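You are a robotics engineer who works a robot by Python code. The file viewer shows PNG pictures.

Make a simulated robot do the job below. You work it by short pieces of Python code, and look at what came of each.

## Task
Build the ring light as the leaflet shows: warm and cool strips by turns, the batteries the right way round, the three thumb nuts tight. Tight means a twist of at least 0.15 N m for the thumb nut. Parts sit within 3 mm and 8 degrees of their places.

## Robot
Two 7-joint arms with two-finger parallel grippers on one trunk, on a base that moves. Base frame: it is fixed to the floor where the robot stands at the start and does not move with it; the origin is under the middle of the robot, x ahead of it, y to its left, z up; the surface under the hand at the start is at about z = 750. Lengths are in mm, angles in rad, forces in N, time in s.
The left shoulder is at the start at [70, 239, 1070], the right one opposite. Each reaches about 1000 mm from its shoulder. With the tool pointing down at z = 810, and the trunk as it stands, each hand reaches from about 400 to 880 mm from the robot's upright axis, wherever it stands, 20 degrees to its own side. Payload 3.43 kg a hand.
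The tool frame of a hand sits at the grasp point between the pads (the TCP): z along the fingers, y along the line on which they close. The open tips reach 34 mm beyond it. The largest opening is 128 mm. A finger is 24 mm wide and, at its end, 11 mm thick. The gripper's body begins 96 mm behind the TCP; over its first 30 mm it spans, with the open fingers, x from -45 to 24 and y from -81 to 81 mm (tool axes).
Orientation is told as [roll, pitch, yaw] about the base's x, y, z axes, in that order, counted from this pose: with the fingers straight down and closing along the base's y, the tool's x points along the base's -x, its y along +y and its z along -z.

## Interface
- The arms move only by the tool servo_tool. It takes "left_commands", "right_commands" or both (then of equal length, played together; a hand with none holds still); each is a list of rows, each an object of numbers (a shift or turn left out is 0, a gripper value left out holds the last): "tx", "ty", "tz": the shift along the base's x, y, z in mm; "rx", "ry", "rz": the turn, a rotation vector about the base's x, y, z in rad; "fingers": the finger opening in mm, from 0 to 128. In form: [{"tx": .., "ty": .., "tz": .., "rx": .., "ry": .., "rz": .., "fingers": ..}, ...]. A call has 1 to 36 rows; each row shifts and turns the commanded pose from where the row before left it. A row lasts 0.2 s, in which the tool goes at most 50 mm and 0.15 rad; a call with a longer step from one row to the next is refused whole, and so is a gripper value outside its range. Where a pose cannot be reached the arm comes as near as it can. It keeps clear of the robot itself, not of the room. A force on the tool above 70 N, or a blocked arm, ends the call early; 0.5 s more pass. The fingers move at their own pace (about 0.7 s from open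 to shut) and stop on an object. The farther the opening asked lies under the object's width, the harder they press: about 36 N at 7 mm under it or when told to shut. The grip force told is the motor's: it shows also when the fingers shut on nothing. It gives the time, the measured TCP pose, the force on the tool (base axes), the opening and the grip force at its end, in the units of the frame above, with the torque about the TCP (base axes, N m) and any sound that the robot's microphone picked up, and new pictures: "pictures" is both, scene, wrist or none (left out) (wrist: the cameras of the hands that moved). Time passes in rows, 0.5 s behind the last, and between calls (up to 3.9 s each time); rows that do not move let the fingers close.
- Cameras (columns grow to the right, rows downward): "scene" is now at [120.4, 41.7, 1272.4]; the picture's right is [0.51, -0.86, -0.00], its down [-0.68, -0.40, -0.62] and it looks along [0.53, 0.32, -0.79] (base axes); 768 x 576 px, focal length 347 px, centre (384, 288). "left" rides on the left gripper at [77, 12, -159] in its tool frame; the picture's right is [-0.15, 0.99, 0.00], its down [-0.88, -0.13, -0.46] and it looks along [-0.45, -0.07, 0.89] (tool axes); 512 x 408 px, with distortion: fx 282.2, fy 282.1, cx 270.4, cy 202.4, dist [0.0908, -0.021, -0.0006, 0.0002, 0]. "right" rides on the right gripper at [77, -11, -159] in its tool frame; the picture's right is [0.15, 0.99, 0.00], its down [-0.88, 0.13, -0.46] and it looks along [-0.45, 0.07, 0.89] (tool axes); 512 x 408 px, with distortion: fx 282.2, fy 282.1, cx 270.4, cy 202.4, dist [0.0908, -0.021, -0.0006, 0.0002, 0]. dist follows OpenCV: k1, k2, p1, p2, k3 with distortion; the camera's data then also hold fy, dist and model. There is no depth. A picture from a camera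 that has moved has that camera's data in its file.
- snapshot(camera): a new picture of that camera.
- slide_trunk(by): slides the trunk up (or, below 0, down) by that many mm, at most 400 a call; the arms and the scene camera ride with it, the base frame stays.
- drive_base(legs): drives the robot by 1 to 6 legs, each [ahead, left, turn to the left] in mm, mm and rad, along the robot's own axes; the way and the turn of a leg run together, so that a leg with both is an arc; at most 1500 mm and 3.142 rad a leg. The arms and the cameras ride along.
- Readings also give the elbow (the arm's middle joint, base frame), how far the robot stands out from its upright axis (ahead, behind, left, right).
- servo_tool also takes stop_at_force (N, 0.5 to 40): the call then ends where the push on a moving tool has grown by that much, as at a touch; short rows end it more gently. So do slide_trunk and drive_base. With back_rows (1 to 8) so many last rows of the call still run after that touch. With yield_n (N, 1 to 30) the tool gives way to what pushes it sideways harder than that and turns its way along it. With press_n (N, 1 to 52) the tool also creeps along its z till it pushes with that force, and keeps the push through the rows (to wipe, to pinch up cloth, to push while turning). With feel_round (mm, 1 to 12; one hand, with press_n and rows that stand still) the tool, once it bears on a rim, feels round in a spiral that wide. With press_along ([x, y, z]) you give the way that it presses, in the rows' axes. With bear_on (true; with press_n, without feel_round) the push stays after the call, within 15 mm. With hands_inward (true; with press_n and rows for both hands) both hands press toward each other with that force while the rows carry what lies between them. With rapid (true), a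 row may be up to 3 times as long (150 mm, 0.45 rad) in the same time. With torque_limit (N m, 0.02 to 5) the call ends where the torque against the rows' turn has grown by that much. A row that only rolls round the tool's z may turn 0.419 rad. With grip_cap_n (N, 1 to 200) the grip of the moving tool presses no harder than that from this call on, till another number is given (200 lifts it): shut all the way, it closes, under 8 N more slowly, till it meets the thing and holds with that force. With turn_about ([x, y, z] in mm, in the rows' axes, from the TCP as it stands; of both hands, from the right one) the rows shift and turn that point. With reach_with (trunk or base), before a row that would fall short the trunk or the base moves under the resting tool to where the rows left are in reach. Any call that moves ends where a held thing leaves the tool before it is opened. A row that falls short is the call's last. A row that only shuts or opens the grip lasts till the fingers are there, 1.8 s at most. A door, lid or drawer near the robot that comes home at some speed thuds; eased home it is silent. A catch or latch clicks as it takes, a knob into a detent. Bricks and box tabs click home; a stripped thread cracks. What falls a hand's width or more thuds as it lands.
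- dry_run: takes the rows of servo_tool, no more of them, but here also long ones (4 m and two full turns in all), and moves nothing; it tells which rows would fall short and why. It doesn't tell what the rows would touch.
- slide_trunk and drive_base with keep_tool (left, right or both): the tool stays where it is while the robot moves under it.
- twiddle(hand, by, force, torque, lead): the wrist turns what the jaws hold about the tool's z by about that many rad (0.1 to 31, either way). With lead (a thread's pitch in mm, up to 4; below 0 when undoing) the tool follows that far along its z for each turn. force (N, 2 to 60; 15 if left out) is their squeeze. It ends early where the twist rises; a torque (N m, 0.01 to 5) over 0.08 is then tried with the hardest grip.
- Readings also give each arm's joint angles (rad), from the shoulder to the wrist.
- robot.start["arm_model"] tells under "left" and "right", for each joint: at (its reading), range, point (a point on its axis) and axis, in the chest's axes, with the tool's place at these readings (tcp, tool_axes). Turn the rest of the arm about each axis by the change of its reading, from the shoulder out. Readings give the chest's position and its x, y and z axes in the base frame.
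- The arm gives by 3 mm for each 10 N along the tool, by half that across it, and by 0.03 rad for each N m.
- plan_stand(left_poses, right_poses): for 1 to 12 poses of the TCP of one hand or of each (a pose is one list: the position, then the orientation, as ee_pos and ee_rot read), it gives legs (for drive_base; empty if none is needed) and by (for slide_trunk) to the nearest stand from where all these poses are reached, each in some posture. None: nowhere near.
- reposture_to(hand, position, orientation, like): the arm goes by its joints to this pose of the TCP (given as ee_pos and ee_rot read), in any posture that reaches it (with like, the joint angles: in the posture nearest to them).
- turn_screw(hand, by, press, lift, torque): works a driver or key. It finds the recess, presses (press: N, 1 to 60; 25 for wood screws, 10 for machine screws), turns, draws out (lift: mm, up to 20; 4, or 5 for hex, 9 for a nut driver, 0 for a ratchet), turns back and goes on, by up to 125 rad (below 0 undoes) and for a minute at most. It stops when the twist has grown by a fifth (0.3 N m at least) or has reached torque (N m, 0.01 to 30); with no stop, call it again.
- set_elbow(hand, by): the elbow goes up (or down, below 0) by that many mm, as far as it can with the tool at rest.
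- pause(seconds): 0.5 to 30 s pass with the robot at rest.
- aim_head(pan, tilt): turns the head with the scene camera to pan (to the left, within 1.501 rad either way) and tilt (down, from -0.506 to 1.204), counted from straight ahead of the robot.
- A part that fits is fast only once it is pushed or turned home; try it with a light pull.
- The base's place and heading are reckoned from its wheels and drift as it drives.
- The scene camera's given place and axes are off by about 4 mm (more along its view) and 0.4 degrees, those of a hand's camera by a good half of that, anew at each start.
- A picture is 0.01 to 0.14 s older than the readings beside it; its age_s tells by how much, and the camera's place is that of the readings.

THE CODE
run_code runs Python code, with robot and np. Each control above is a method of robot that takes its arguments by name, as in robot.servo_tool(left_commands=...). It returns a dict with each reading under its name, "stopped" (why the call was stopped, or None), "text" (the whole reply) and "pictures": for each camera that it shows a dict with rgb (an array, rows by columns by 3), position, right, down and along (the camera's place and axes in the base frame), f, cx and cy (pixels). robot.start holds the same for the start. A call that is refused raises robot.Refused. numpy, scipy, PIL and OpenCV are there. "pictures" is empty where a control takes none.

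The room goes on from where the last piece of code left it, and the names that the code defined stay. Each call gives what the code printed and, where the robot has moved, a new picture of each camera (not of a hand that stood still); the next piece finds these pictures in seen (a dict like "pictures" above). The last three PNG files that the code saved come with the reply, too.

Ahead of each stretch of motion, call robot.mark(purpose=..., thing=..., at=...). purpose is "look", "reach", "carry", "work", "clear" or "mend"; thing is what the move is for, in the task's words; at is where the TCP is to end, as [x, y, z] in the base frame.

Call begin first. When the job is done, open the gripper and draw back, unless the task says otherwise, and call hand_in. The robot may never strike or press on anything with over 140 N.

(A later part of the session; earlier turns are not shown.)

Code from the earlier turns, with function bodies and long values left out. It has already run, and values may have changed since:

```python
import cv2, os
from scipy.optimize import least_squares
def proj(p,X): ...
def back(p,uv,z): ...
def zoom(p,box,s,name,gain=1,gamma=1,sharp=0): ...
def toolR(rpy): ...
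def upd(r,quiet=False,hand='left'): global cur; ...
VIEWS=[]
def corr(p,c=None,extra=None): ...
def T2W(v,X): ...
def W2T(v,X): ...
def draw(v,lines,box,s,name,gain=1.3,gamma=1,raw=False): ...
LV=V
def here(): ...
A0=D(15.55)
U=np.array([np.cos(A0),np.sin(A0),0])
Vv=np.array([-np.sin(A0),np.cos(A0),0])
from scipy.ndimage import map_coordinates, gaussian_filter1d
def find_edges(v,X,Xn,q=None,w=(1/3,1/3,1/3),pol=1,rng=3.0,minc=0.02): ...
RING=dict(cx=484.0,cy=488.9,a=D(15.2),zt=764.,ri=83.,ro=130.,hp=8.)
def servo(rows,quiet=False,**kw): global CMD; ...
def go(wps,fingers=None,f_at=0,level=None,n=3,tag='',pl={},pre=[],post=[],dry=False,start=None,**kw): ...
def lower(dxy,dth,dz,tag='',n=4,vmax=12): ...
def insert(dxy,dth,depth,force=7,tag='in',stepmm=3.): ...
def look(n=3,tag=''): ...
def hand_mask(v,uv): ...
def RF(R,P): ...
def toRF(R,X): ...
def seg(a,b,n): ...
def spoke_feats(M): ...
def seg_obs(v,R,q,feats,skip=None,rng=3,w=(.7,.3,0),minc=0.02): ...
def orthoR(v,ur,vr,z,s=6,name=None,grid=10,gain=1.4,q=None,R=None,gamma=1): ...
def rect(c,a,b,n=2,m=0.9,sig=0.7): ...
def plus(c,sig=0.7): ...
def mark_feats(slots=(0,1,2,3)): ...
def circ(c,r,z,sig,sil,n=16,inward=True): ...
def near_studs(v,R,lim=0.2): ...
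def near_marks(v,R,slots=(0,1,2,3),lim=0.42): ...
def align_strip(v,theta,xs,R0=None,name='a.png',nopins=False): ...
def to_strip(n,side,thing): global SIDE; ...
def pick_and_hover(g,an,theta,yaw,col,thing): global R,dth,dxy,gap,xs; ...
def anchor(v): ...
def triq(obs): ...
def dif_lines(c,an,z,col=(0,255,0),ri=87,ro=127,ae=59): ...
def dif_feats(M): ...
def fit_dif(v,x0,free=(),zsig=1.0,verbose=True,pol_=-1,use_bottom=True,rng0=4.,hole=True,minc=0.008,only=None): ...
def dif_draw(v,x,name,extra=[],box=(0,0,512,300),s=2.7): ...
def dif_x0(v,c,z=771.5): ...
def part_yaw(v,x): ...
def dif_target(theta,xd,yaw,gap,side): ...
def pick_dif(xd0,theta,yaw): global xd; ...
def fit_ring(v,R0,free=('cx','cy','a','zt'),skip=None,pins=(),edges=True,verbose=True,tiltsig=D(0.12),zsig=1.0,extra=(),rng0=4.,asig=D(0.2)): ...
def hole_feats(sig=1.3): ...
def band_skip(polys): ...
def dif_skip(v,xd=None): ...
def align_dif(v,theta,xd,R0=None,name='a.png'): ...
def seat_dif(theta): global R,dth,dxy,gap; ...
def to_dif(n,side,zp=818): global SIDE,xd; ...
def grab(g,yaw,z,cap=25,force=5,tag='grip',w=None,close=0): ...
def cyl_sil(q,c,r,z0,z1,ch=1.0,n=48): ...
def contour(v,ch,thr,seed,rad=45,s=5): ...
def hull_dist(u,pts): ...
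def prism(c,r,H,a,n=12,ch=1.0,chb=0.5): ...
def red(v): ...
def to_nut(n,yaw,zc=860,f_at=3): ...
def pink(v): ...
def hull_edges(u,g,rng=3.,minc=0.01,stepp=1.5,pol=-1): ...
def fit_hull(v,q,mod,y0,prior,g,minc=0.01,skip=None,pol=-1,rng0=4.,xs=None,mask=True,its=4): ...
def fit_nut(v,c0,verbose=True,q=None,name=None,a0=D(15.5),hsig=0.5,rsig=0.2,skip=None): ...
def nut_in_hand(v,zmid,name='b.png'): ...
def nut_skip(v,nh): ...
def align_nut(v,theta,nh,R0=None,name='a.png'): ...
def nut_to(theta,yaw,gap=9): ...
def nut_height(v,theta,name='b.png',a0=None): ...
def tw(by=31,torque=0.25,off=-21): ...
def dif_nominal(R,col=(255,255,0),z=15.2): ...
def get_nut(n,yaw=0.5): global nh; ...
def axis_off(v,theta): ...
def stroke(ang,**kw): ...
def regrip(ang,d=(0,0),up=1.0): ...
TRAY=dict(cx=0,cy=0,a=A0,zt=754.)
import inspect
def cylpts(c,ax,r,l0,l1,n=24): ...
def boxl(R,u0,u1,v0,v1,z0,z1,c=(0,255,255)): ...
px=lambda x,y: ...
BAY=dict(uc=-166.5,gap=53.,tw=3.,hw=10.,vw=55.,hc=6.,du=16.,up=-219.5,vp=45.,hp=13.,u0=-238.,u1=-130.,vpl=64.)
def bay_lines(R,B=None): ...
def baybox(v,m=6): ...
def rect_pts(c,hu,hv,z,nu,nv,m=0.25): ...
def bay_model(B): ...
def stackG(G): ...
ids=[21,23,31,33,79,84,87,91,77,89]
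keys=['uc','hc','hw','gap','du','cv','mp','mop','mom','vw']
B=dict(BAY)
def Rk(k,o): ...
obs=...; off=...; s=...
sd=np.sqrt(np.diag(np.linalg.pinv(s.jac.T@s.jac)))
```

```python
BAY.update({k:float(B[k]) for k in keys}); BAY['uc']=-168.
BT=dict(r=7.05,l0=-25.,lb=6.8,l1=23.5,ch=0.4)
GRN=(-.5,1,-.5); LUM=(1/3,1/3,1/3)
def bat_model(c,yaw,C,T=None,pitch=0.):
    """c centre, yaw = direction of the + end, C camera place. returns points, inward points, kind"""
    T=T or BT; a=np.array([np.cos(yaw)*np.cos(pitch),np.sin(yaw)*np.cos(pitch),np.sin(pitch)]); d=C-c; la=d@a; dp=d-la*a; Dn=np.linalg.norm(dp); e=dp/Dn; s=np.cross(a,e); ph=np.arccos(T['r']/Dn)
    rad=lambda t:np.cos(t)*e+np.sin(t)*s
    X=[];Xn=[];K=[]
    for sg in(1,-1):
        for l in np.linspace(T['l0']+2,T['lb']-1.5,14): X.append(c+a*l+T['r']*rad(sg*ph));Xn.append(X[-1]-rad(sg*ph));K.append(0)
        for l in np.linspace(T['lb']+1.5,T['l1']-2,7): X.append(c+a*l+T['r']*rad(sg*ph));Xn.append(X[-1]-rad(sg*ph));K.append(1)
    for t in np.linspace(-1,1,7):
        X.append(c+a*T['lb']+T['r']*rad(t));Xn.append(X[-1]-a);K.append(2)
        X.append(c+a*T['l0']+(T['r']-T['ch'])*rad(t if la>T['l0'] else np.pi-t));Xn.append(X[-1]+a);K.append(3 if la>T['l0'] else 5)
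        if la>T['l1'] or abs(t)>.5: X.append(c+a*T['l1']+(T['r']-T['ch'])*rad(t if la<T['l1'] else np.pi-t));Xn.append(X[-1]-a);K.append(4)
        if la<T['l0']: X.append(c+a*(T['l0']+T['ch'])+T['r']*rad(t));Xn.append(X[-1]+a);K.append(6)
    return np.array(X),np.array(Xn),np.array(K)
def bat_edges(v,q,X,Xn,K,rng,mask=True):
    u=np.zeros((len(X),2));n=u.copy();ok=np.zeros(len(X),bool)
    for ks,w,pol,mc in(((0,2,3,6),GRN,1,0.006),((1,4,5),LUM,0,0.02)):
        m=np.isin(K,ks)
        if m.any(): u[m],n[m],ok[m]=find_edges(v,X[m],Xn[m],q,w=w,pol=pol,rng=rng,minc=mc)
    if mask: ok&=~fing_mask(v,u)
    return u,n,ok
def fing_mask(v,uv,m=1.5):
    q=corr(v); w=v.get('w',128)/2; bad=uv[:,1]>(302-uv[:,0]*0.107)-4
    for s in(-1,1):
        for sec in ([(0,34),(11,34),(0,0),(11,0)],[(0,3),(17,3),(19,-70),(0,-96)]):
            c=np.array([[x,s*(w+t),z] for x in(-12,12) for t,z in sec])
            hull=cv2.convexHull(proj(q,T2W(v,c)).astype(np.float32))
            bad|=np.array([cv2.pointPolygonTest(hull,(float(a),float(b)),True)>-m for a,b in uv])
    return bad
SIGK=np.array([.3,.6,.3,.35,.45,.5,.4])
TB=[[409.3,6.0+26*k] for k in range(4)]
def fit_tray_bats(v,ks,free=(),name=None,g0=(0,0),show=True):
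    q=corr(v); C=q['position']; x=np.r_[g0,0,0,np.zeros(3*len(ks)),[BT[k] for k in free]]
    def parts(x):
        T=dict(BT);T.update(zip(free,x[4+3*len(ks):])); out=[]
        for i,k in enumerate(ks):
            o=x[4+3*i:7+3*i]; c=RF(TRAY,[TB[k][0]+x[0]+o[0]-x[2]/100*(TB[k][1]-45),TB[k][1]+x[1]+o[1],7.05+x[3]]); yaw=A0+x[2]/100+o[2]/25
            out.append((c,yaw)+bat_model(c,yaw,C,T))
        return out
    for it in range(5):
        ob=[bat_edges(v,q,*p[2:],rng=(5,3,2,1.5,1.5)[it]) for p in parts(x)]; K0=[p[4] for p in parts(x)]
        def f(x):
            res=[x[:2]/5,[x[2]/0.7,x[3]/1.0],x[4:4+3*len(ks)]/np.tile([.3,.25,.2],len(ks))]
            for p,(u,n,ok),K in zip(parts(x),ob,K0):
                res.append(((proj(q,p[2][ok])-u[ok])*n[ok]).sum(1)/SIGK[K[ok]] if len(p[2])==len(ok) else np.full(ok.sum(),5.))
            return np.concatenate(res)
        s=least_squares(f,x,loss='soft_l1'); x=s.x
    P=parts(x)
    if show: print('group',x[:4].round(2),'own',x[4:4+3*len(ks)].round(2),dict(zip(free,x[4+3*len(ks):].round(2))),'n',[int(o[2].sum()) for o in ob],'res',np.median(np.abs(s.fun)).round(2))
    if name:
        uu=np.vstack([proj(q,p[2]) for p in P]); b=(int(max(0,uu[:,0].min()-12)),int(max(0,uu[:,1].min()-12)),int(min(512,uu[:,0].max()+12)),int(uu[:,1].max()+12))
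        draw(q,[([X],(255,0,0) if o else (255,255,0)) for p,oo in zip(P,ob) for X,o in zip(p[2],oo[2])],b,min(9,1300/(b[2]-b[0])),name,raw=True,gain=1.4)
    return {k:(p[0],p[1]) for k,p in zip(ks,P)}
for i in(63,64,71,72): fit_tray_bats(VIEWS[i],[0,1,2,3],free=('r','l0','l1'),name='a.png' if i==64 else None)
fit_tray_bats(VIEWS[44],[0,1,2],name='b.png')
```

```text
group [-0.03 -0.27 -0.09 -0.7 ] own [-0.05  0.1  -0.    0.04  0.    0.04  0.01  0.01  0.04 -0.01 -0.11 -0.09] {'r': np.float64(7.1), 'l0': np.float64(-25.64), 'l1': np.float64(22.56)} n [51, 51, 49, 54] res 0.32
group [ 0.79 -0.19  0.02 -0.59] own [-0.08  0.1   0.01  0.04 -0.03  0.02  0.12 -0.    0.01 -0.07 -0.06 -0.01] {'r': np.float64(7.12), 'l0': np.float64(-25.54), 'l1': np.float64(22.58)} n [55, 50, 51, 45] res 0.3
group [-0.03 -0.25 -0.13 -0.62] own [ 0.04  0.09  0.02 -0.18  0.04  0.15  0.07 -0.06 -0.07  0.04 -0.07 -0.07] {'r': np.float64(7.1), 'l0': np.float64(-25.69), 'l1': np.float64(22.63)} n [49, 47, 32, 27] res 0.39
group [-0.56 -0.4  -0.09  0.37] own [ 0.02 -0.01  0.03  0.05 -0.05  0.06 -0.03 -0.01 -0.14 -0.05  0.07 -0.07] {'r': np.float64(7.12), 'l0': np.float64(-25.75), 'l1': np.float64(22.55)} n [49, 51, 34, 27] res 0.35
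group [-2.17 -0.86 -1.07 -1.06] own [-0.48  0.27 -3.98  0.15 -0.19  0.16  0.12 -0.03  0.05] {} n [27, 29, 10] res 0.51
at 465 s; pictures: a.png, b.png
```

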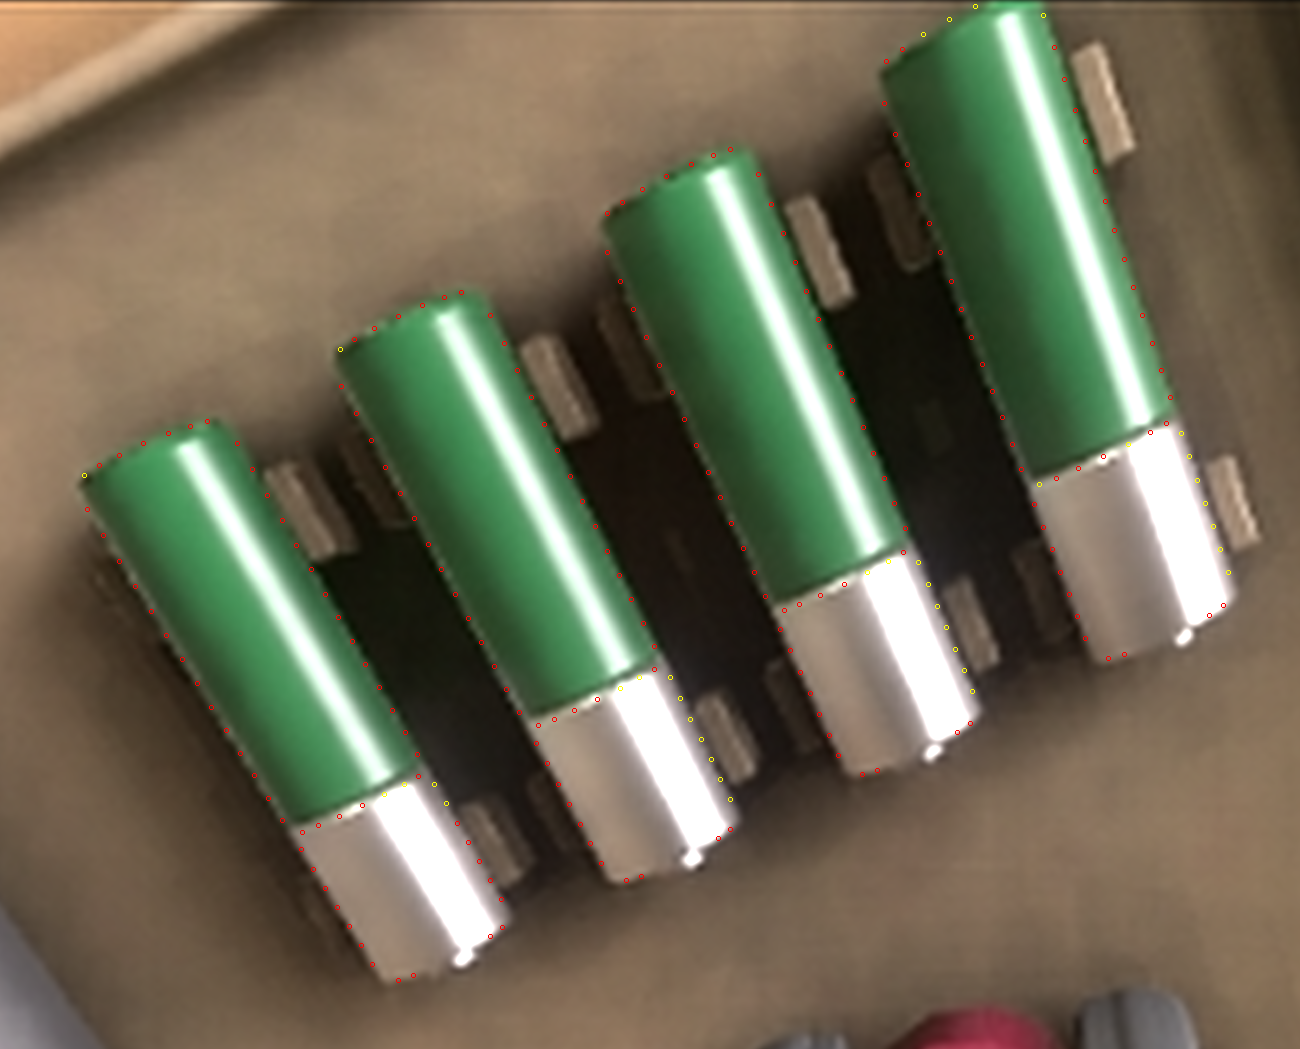

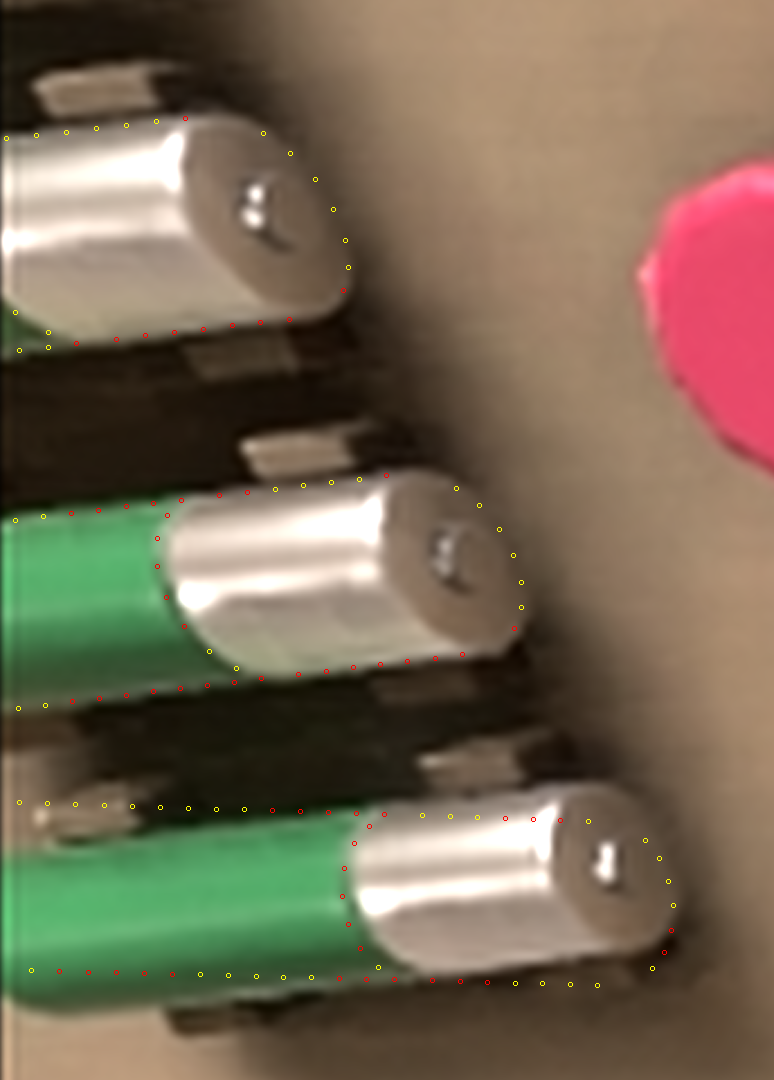

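```python
BT.update(r=7.1,l0=-25.,lb=7.45,l1=23.2); TB=[[408.7,5.7+26*k] for k in range(4)]
h=here(); g=RF(TRAY,[*TB[3],0])[:2]; yA=A0-np.pi; print(h,g,np.degrees(yA))
go([[h[0],h[1],858,h[3]],[*g,858,yA],[*g,810,yA]],fingers=16.5,f_at=3,pl=dict(acc=2.5),post=[dict(tz=0)],dry=True)
```

```text
[459.9   383.4   815.1    -1.828] [371.30207449 190.2002878 ] -164.45
13 every row is in reach
at 465 s; pictures: scene
```

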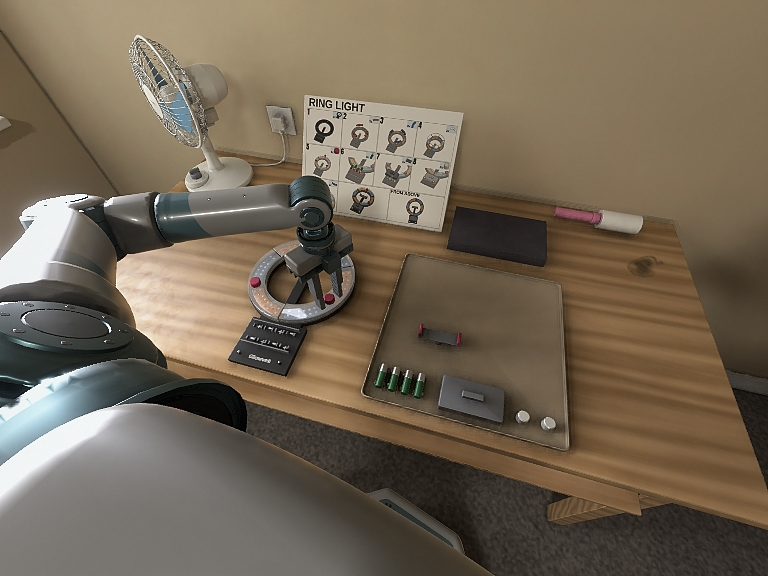

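```python
robot.mark(purpose='reach',thing='battery',at=[g[0],g[1],794])
go([[h[0],h[1],858,h[3]],[*g,858,yA],[*g,816,yA]],fingers=16.5,f_at=3,pl=dict(acc=2.5),post=[dict(tz=0)],n=5,tag='preBA')
def bat_rel(v,bats,k):
    c,yaw=bats[k]; t=W2T(v,c); dy=(yaw-v['rpy'][2]+np.pi/2)%np.pi-np.pi/2
    tip=T2W(v,[0,0,33.5]); d=(c-tip)[:2]
    print('battery in tool',t.round(2),'shift',d.round(2),'u,v',np.array([d@U[:2],d@Vv[:2]]).round(2),'turn',np.degrees(dy).round(2),'tips over middle',(tip-c)[2].round(2)); return d,dy,(tip-c)[2]
bats=fit_tray_bats(LV,[0,1,2,3],name='a.png'); d,dy,hz=bat_rel(LV,bats,3)
```

```text
t 468.3 stop None | pos [372.3 188.9 817.4] rot [  -0.34   -0.4  -164.78] F [0.0, 0.7, -0.6] M [0.01, 0.01, 0.04] w 16.8 g 0.0 q [ 0.86  0.79 -1.32  2.4   1.04 -1.74 -1.37]
    left joints allow a turn about the tool's z of: [1.745, -4.538]
  err [ 1.  -1.3  1.4] -0.33 rows 13 tilt [0.23 0.48]
group [ 0.09  1.09 -0.21 -0.07] own [-0.14  0.17  0.01  0.02  0.09  0.09  0.14 -0.05  0.05 -0.02 -0.25 -0.12] {} n [52, 48, 20, 46] res 0.44
battery in tool [-0.08 -2.03 56.44] shift [-0.8   2.03] u,v [-0.23  2.17] turn -0.07 tips over middle 22.93
at 468 s; pictures: scene, left, a.png
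```

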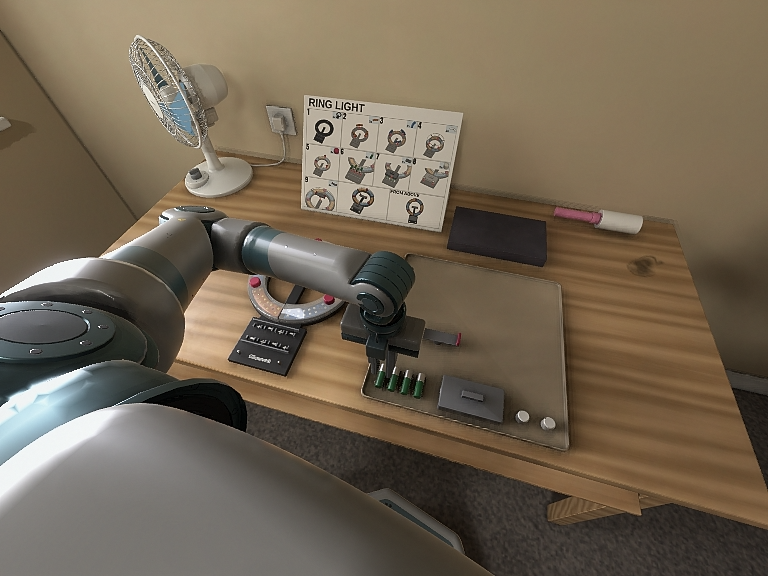

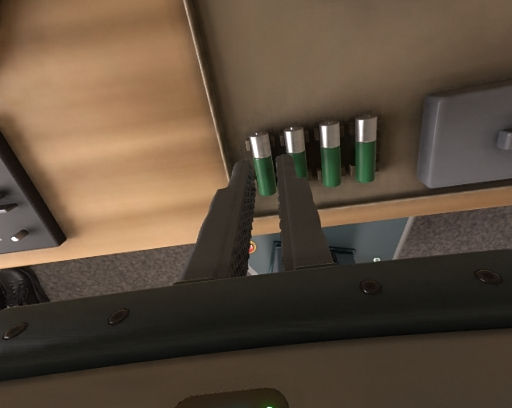

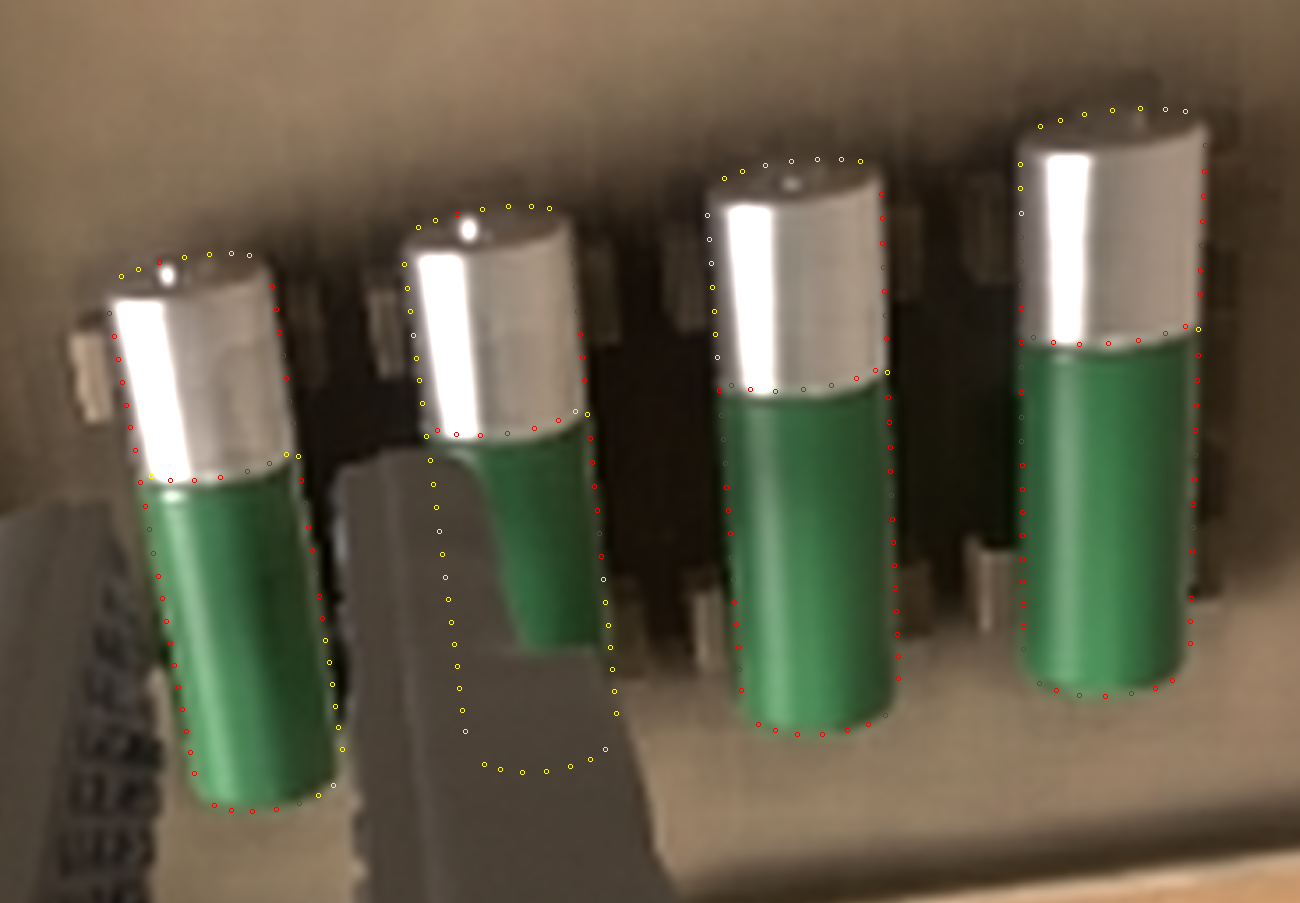

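```python
PBA=LV
q=corr(LV); print(back(q,np.array([15,285.]),40).round(0))
zoom(LV,(0,230,120,310),8,'b.png',gain=2.2,gamma=0.8)
P=back(q,np.array([15,285.]),40)
for i,v in enumerate(VIEWS):
    u=proj(corr(v),P)
    if 10<u[0]<500 and 10<u[1]<270:
        X=back(corr(v),u,750); t=toRF(TRAY,X)
        if t[0]<320: print(i,v['tag'],u.round(0),t.round(0))
```

```text
[-543. 1135.   40.]
at 468 s; pictures: b.png
```

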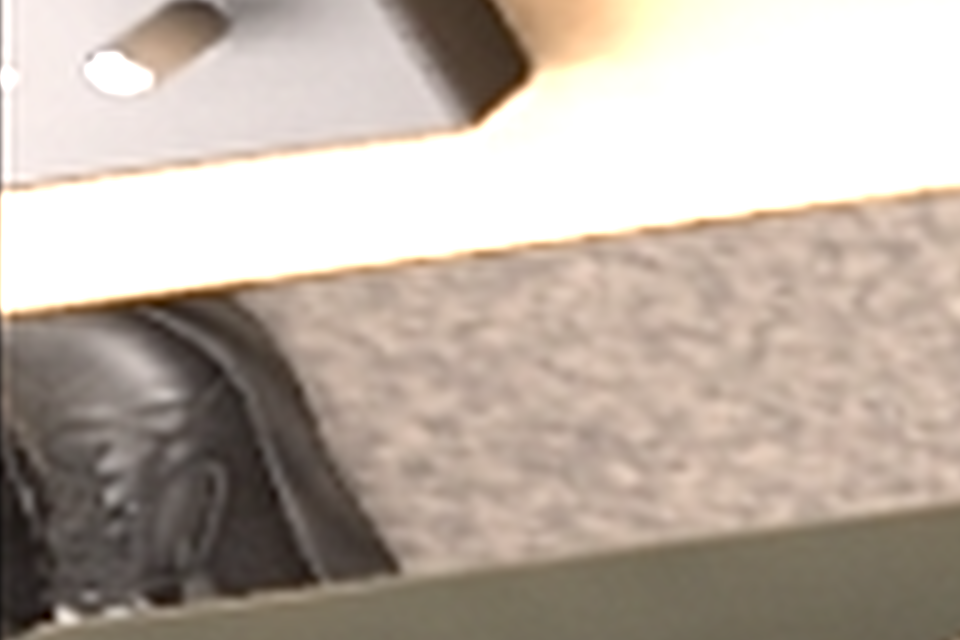

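```python
lower((d+0.3*Vv[:2])*0.9,dy,-(hz-9.5),tag='lowBA',n=5)
bats=fit_tray_bats(LV,[0,1,2,3],name='a.png'); d,dy,hz=bat_rel(LV,bats,3)
```

```text
t 469.5 stop None | pos [371.9 190.8 804.4] rot [  -0.34   -0.4  -164.78] F [0.3, -0.1, -0.3] M [0.01, 0.01, 0.02] w 16.8 g 0.0 q [ 0.84  0.8  -1.34  2.39  1.   -1.71 -1.39]
    left joints allow a turn about the tool's z of: [1.745, -4.538]
  err [ 0.39 -0.18  0.43] 0.07 rows 4 tilt [0.23 0.48]
group [ 0.9   0.56 -0.01  1.08] own [-0.02  0.23 -0.04  0.08  0.02  0.06 -2.73 -0.09  0.17  0.42 -0.12 -0.06] {} n [56, 47, 24, 28] res 0.47
battery in tool [ 0.88  0.22 42.26] shift [0.84 0.05] u,v [ 0.82 -0.17] turn 0.19 tips over middle 8.77
at 469 s; pictures: scene, left, a.png
```

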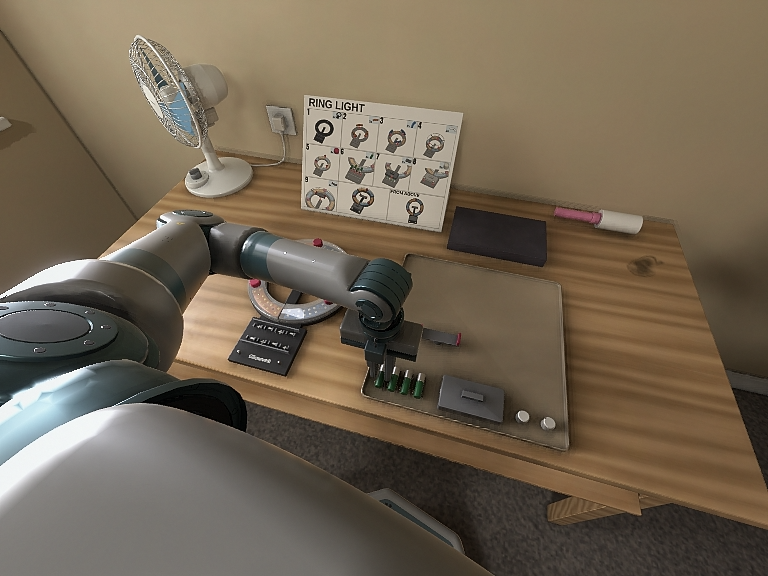

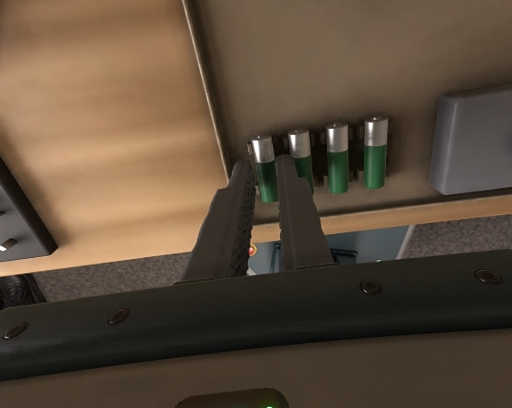

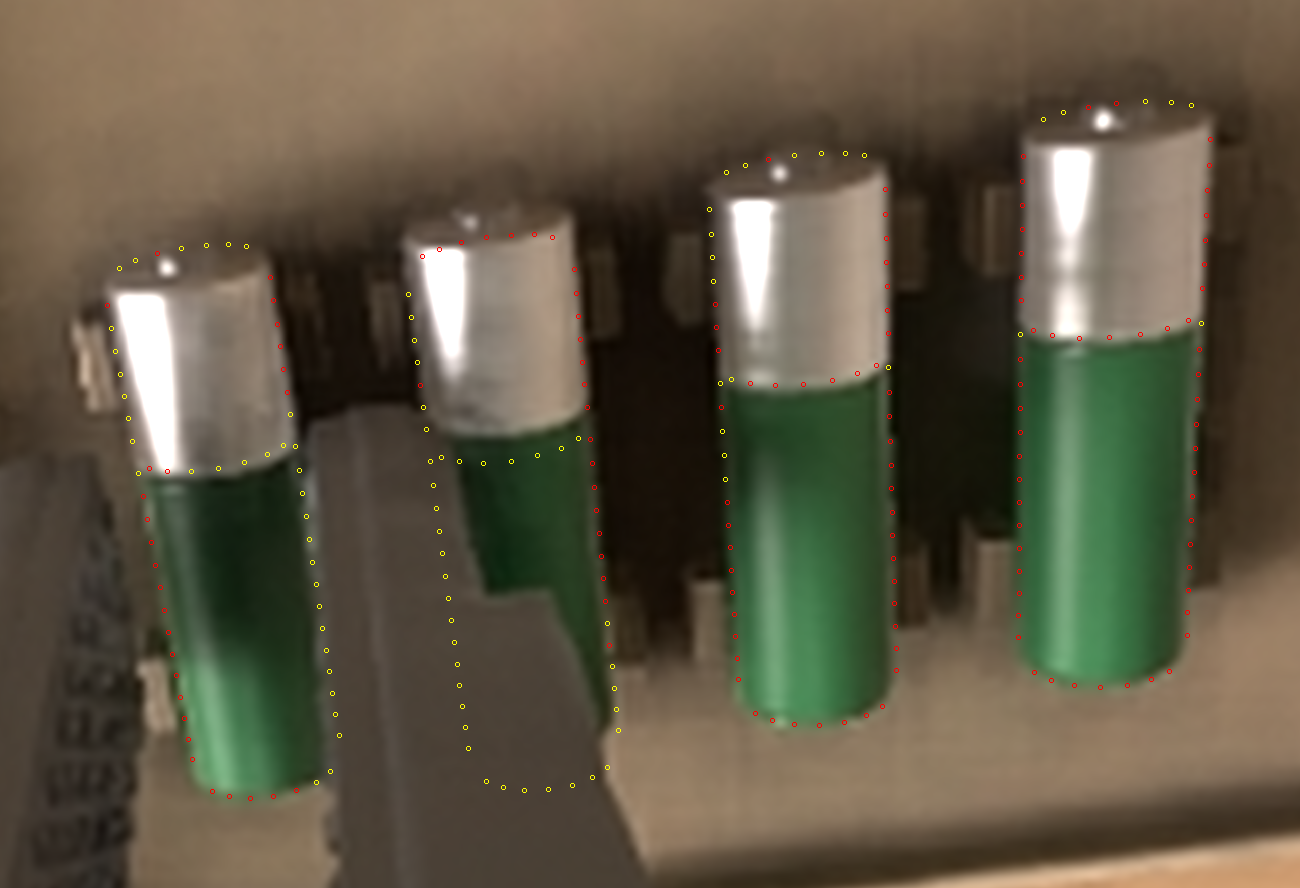

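```python
def bat_model(c,yaw,C,T=None,pitch=0.):
    T=T or BT; a=np.array([np.cos(yaw)*np.cos(pitch),np.sin(yaw)*np.cos(pitch),np.sin(pitch)]); d=C-c; la=d@a; dp=d-la*a; Dn=np.linalg.norm(dp); e=dp/Dn; s=np.cross(a,e); ph=np.arccos(T['r']/Dn)
    rad=lambda t:np.cos(t)*e+np.sin(t)*s
    X=[];Xn=[];K=[]
    for sg in(1,-1):
        for l in np.linspace(T['l0']+2,T['lb']-1.5,14): X.append(c+a*l+T['r']*rad(sg*ph));Xn.append(X[-1]-rad(sg*ph));K.append(0)
        for l in np.linspace(T['lb']+1.5,T['l1']-2,7): X.append(c+a*l+T['r']*rad(sg*ph));Xn.append(X[-1]-rad(sg*ph));K.append(1)
    for t in np.linspace(-1,1,7):
        X.append(c+a*T['lb']+T['r']*rad(t));Xn.append(X[-1]-a);K.append(2)
        X.append(c+a*T['l0']+(T['r']-T['ch'])*rad(t if la>T['l0'] else np.pi-t));Xn.append(X[-1]+a);K.append(3)
        X.append(c+a*T['l1']+(T['r']-T['ch']*(la<T['l1']))*rad(t));Xn.append(X[-1]-a);K.append(4)
    return np.array(X),np.array(Xn),np.array(K)
def bat_edges(v,q,X,Xn,K,rng,mask=True):
    u=np.zeros((len(X),2));n=u.copy();ok=np.zeros(len(X),bool)
    for ks,w,pol,mc in(((0,2,3,6),GRN,1,0.004),((1,4),LUM,1,0.015)):
        m=np.isin(K,ks)
        if m.any(): u[m],n[m],ok[m]=find_edges(v,X[m],Xn[m],q,w=w,pol=pol,rng=rng,minc=mc)
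    if mask: ok&=~fing_mask(v,u)
    return u,n,ok
bats=fit_tray_bats(LV,[0,1,2,3]); d,dy,hz=bat_rel(LV,bats,3)
r=insert((d+0.2*Vv[:2])*0.7,0,hz+3.,force=5,stepmm=2.5,tag='inBA')
bats=fit_tray_bats(LV,[0,1,2,3],name='a.png'); d,dy,hz=bat_rel(LV,bats,3)
```

```text
group [ 0.95  0.55 -0.09  0.8 ] own [-0.16  0.17  0.   -0.05 -0.02  0.08  0.04 -0.09  0.18  0.19 -0.03 -0.01] {} n [63, 58, 31, 35] res 0.5
battery in tool [ 0.74  0.15 42.55] shift [0.68 0.08] u,v [ 0.67 -0.1 ] turn 0.26 tips over middle 9.05
t 471.2 stop stopped in row 6 (left hand): the force on the tool changed by as much as was asked; the commanded pose now lies on the row's line, as far along as the tool got | pos [371.2 191.2 795.5] rot [  -0.34   -0.4  -164.78] F [-0.1, 0.0, 0.0] M [-0.04, 0.01, 0.0] w 16.8 g 0.0 q [ 0.82  0.8  -1.35  2.37  0.98 -1.7  -1.4 ]
    left joints allow a turn about the tool's z of: [1.745, -4.538] | stopped in row 6 (left hand): the force on the tool changed by as much as was asked; the commanded pose now lies on the row's line, as far along as the tool got
group [ 0.06  0.03 -0.11  0.26] own [-0.2   0.16  0.05 -0.07 -0.    0.12  0.05 -0.06  0.14  0.23 -0.07 -0.04] {} n [62, 53, 32, 24] res 0.34
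battery in tool [ 0.41  1.24 34.18] shift [ 0.71 -1.08] u,v [ 0.39 -1.23] turn 0.18 tips over middle 0.69
at 471 s; pictures: scene, left, a.png
```

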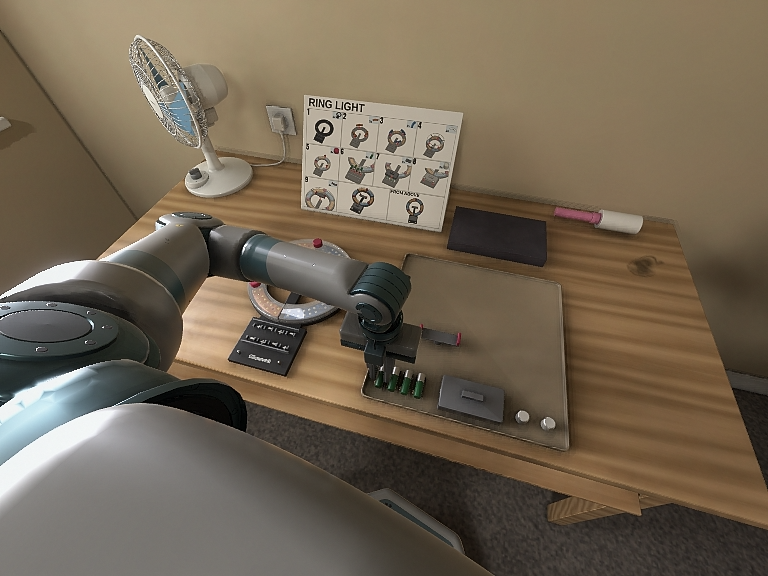

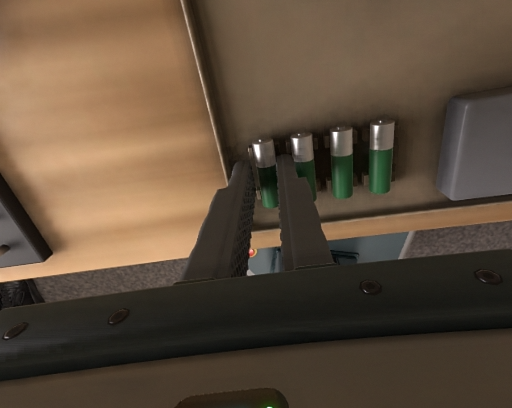

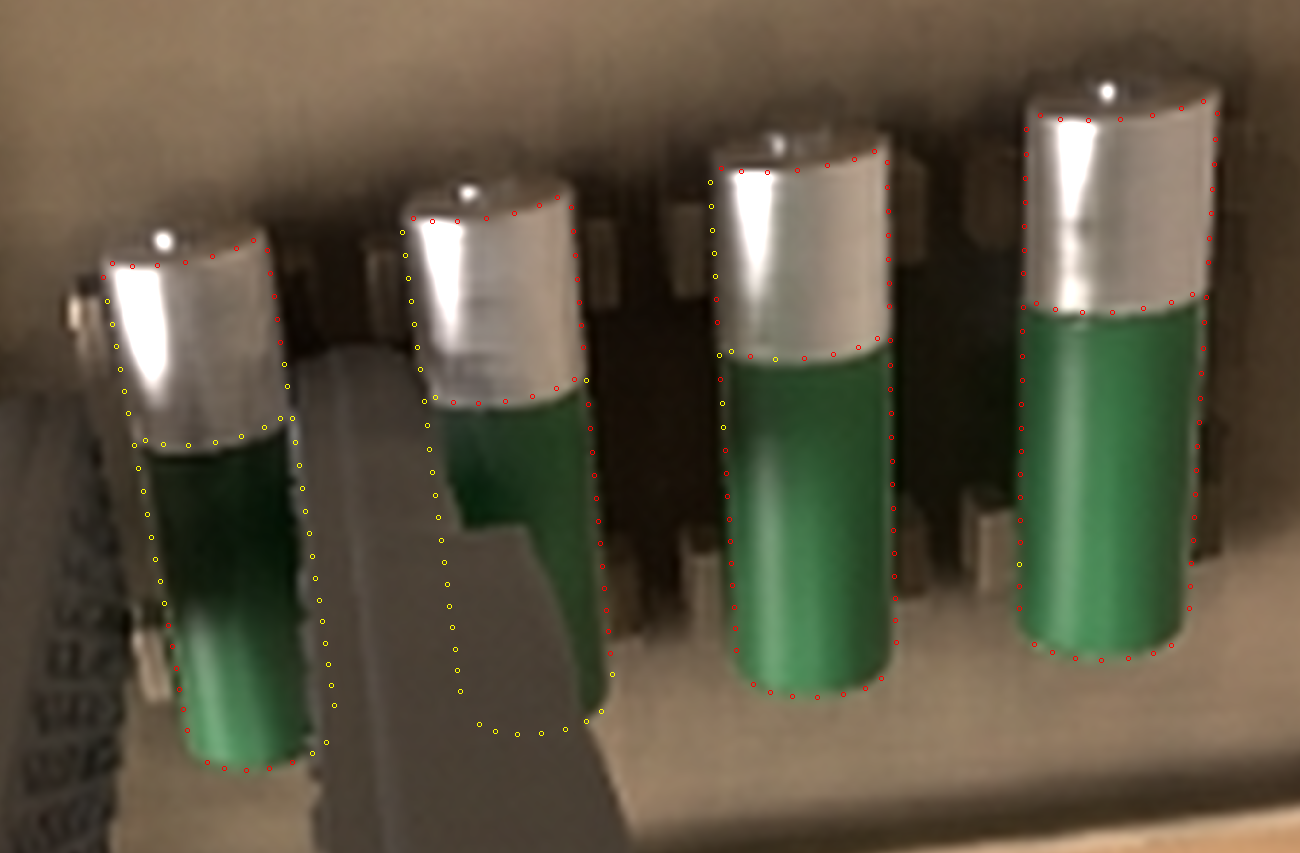

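```python
s=d*0.6
servo([dict(tx=s[0],ty=s[1],tz=-1.6),dict(tz=0)])
r=servo([dict(fingers=0)],grip_cap_n=12); look(5,'gripBA'); print(r['text'][:200])
bats=fit_tray_bats(LV,[0,1,2,3],name='a.png'); d,dy,hz=bat_rel(LV,bats,3)
```

```text
t 471.7 stop None | pos [371.1 190.9 795.3] rot [  -0.34   -0.4  -164.78] F [0.3, 3.1, 3.7] M [0.02, 0.08, 0.01] w 16.9 g 0.0 q [ 0.82  0.8  -1.35  2.37  0.98 -1.7  -1.4 ]
    left joints allow a turn about the tool's z of: [1.745, -4.538]
t 472.4 stop None | pos [370.2 190.9 795.3] rot [  -0.29   -0.4  -164.78] F [0.5, -0.2, 5.4] M [-0.07, 0.05, 0.03] w 13.9 g 9.6 q [ 0.82  0.8  -1.35  2.37  0.98 -1.7  -1.4 ]
    left joints allow a turn about the tool's z of: [1.745, -4.538]
time: 472.4
left_ee_pos: [370.2, 190.9, 795.3]
left_ee_rot: [-0.005, -0.007, -2.876]
left_force: [0.5, -0.2, 5.4]
left_mean force: [0.58, 0.68, 4.28]
left_moment: [-0.07, 0.05, 0.03]
left_grip_width: 
group [-0.95  1.09 -0.29 -0.22] own [-0.15  0.09  0.06  0.02 -0.01 -0.02  0.04 -0.12  0.22  0.07  0.03 -0.16] {} n [62, 54, 33, 22] res 0.34
battery in tool [ 0.35  0.02 34.47] shift [0.33 0.08] u,v [ 0.34 -0.01] turn -0.2 tips over middle 0.97
at 472 s; pictures: scene, left, a.png
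```

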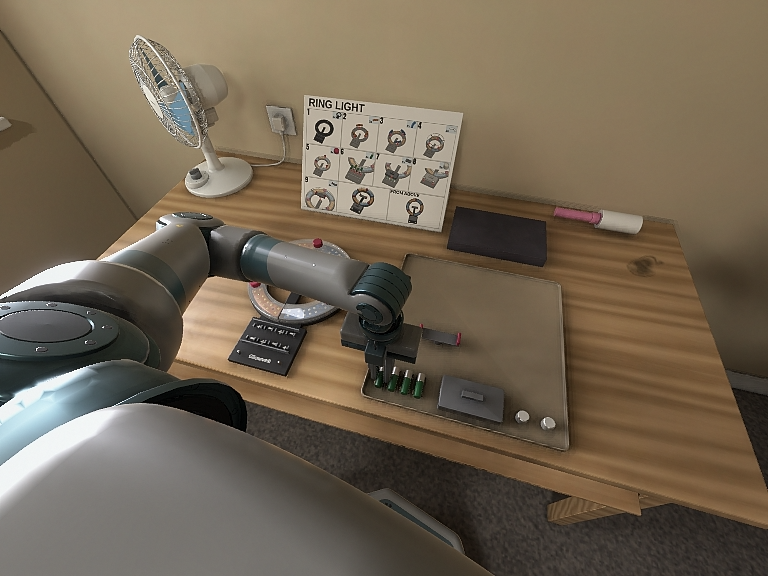

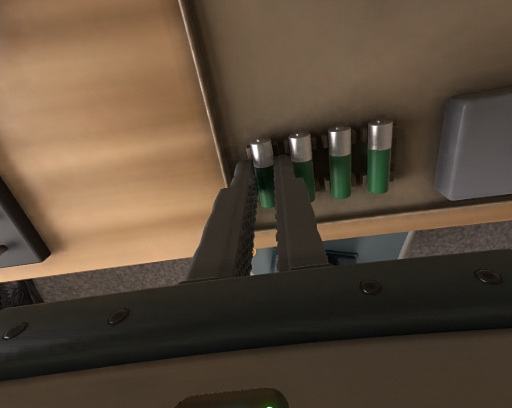

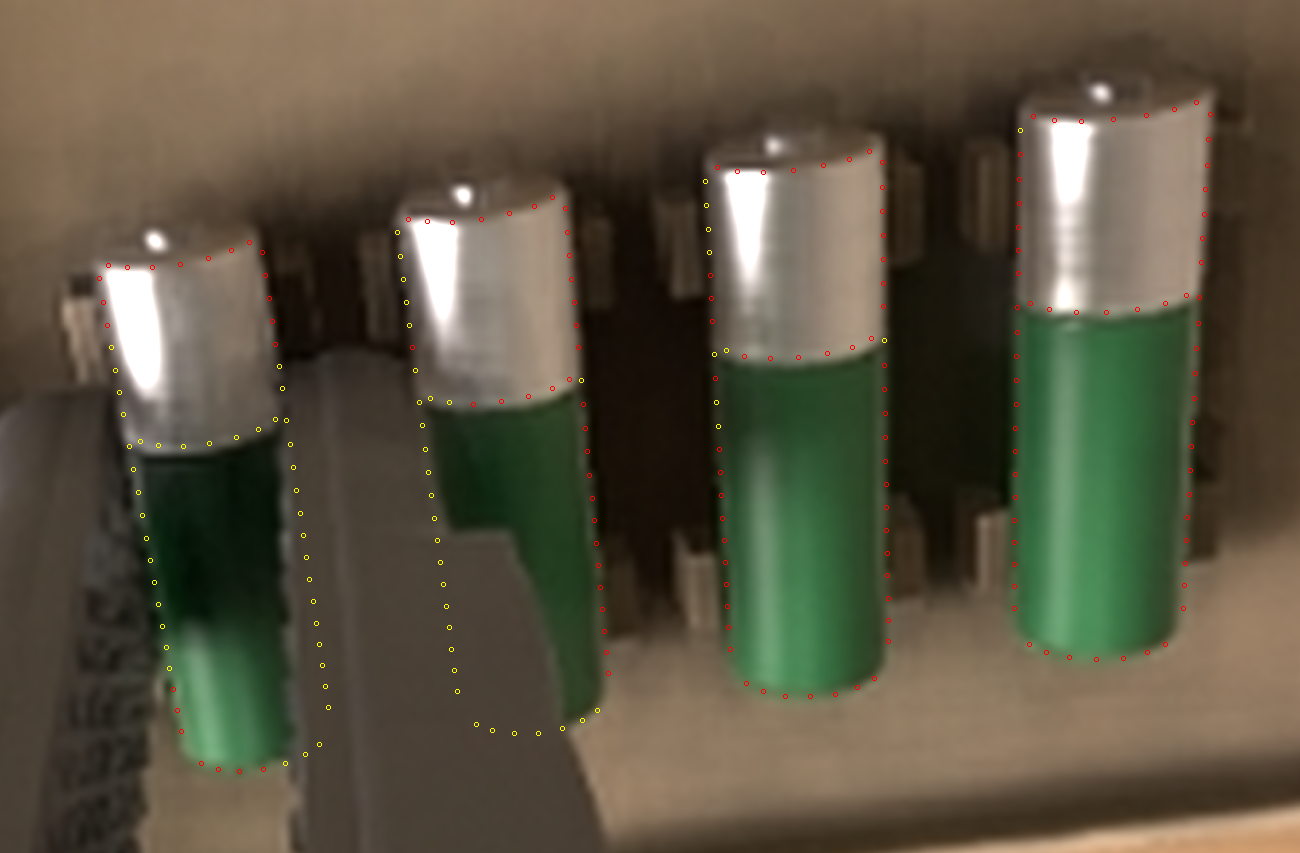

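```python
def bat_in_hand(v,sgn,y0=(0,0,34.,0,0),name='b.png',zs=0.5,show=True):
    """sgn=+1: plus end along tool +x. y = x,y,z in tool, yaw, pitch"""
    q=corr(v); C=q['position']; Rt=toolR(v['rpy']); y=np.array(y0,float)
    def mod(y):
        a=Rt@np.array([sgn*np.cos(y[4]),sgn*y[3],sgn*np.sin(y[4])]); return bat_model(T2W(v,y[:3]),np.arctan2(a[1],a[0]),C,pitch=np.arcsin(a[2]/np.linalg.norm(a)))
    for it in range(4):
        X,Xn,K=mod(y); u,n,ok=bat_edges(v,q,X,Xn,K,(3,2,1.5,1.5)[it],mask=False); ok&=~fing_mask(v,u,1.0)
        s=least_squares(lambda y:np.r_[((proj(q,mod(y)[0][ok])-u[ok])*n[ok]).sum(1)/SIGK[K[ok]],y[1]/0.15,(y[2]-y0[2])/zs,y[3]/0.004,(y[4]-y0[4])/0.02],y,loss='soft_l1',x_scale=[1,1,1,.02,.02]); y=s.x
    if show: print('battery in hand',y[:3].round(2),np.degrees(y[3:]).round(2),'n',np.bincount(K[ok]),'res',np.median(np.abs(s.fun)).round(2))
    if name: draw(q,[([p],(255,0,0) if o else (255,255,0)) for p,o in zip(mod(y)[0],ok)],(215,120,315,220),9,name,raw=True,gain=1.5)
    return y
GBA=LV; y1=bat_in_hand(GBA,1,y0=(0.3,0,34.3,0,0))
robot.mark(purpose='carry',thing='battery',at=[*RF(RING,[-168,-39,0])[:2],803])
r=servo([dict(tz=3.5),dict(tz=3.5),dict(tz=0)]); look(5,'liftBA')
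y2=bat_in_hand(LV,1,y0=(0.3,0,34.3,0,0)); print(LV['w'])
```

```text
battery in hand [ 0.33 -0.01 34.52] [ 0.1 -0.5] n [3 8 0 4 7] res 0.44
t 473.6 stop None | pos [370.3 191.9 799.6] rot [  -0.34   -0.46 -164.73] F [-0.1, -0.3, -0.2] M [0.02, -0.04, 0.03] w 13.8 g 9.4 q [ 0.83  0.8  -1.34  2.38  1.   -1.71 -1.39]
    left joints allow a turn about the tool's z of: [1.745, -4.538]
battery in hand [ 0.37 -0.04 34.44] [ 0.07 -0.67] n [3 7 0 4 6] res 0.52
13.8
at 474 s; pictures: scene, left, b.png
```

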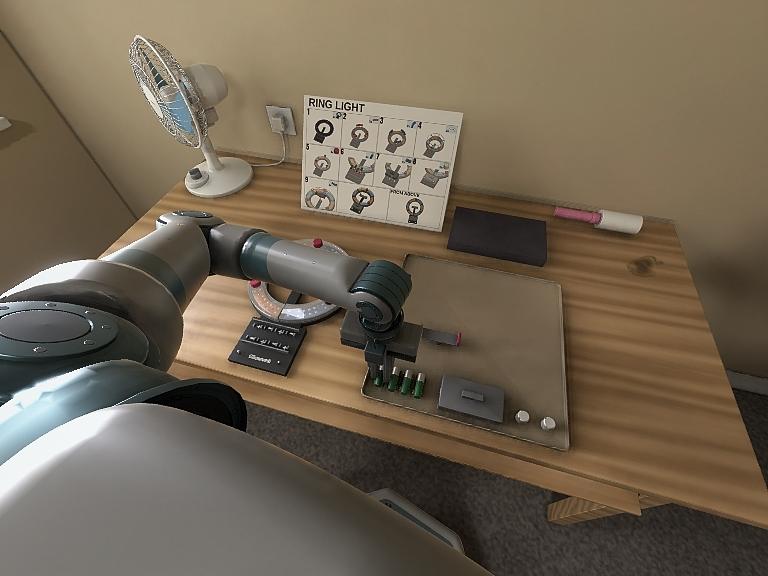

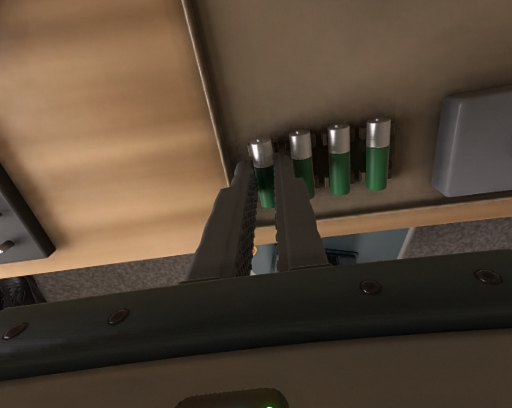

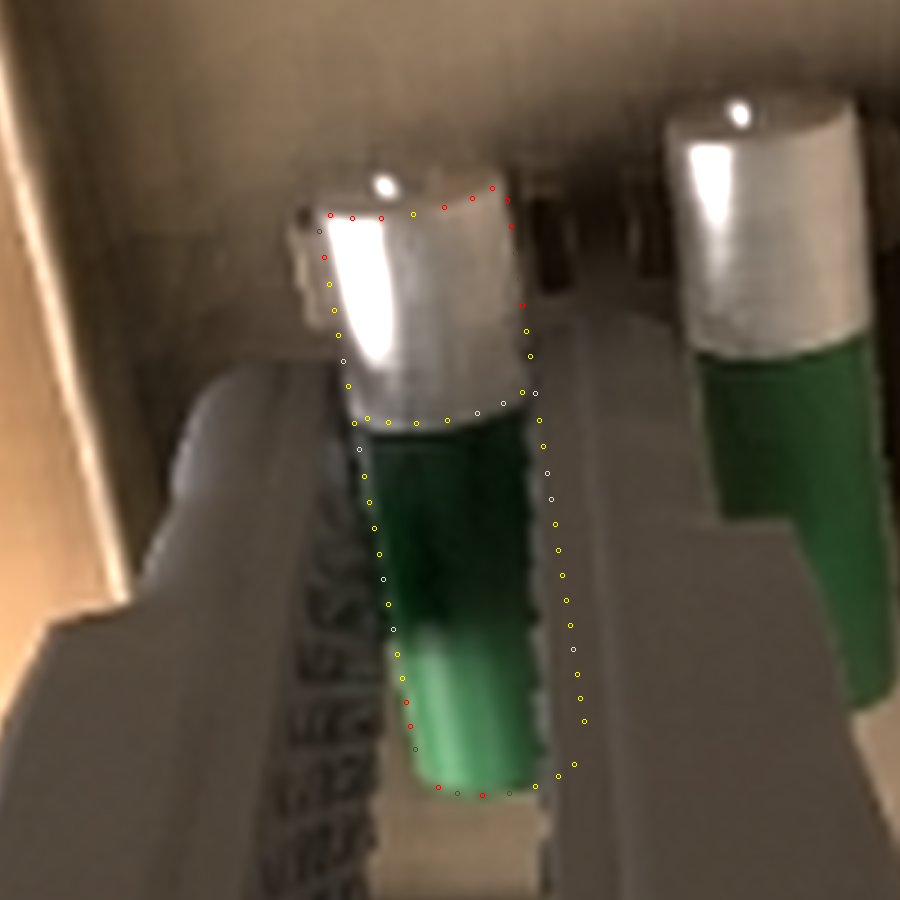

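```python
L1=LV
r=robot.pause(seconds=4); upd(r); look(5,'liftBA2')
y3=bat_in_hand(LV,1,y0=(0.3,0,34.3,0,0),name=None)
def shift_img(a,b,box):
    x0,y0,x1,y1=box; A=a['rgbf'].mean(2).astype(np.float32);Bm=b['rgbf'].mean(2).astype(np.float32)
    Y,X=np.mgrid[y0:y1,x0:x1]
    s=least_squares(lambda p:(map_coordinates(Bm,[Y+p[1],X+p[0]],order=3)*p[2]+p[3]-A[Y,X]).ravel(),[0,0,1,0.],diff_step=None); return s.x.round(3)
for bx in((251,142,270,170),(262,195,272,207)): print(shift_img(GBA,L1,bx),shift_img(L1,LV,bx))
print(LV['w'])
```

```text
t 477.6 stop None | pos [370.3 192.  799.7] rot [  -0.34   -0.29 -164.61] F [-0.7, -0.1, 0.4] M [0.0, 0.01, 0.02] w 13.8 g 9.9 q [ 0.83  0.8  -1.34  2.38  1.   -1.71 -1.39]
battery in hand [ 0.44 -0.07 34.39] [ 0.03 -0.6 ] n [3 6 0 4 7] res 0.41
[-0.008 -0.008  1.006 -0.916] [0.001 0.003 1.003 0.841]
[-0.023  0.117  0.954  2.385] [-0.004  0.013  1.019 -0.176]
13.8
at 478 s; pictures: scene
```

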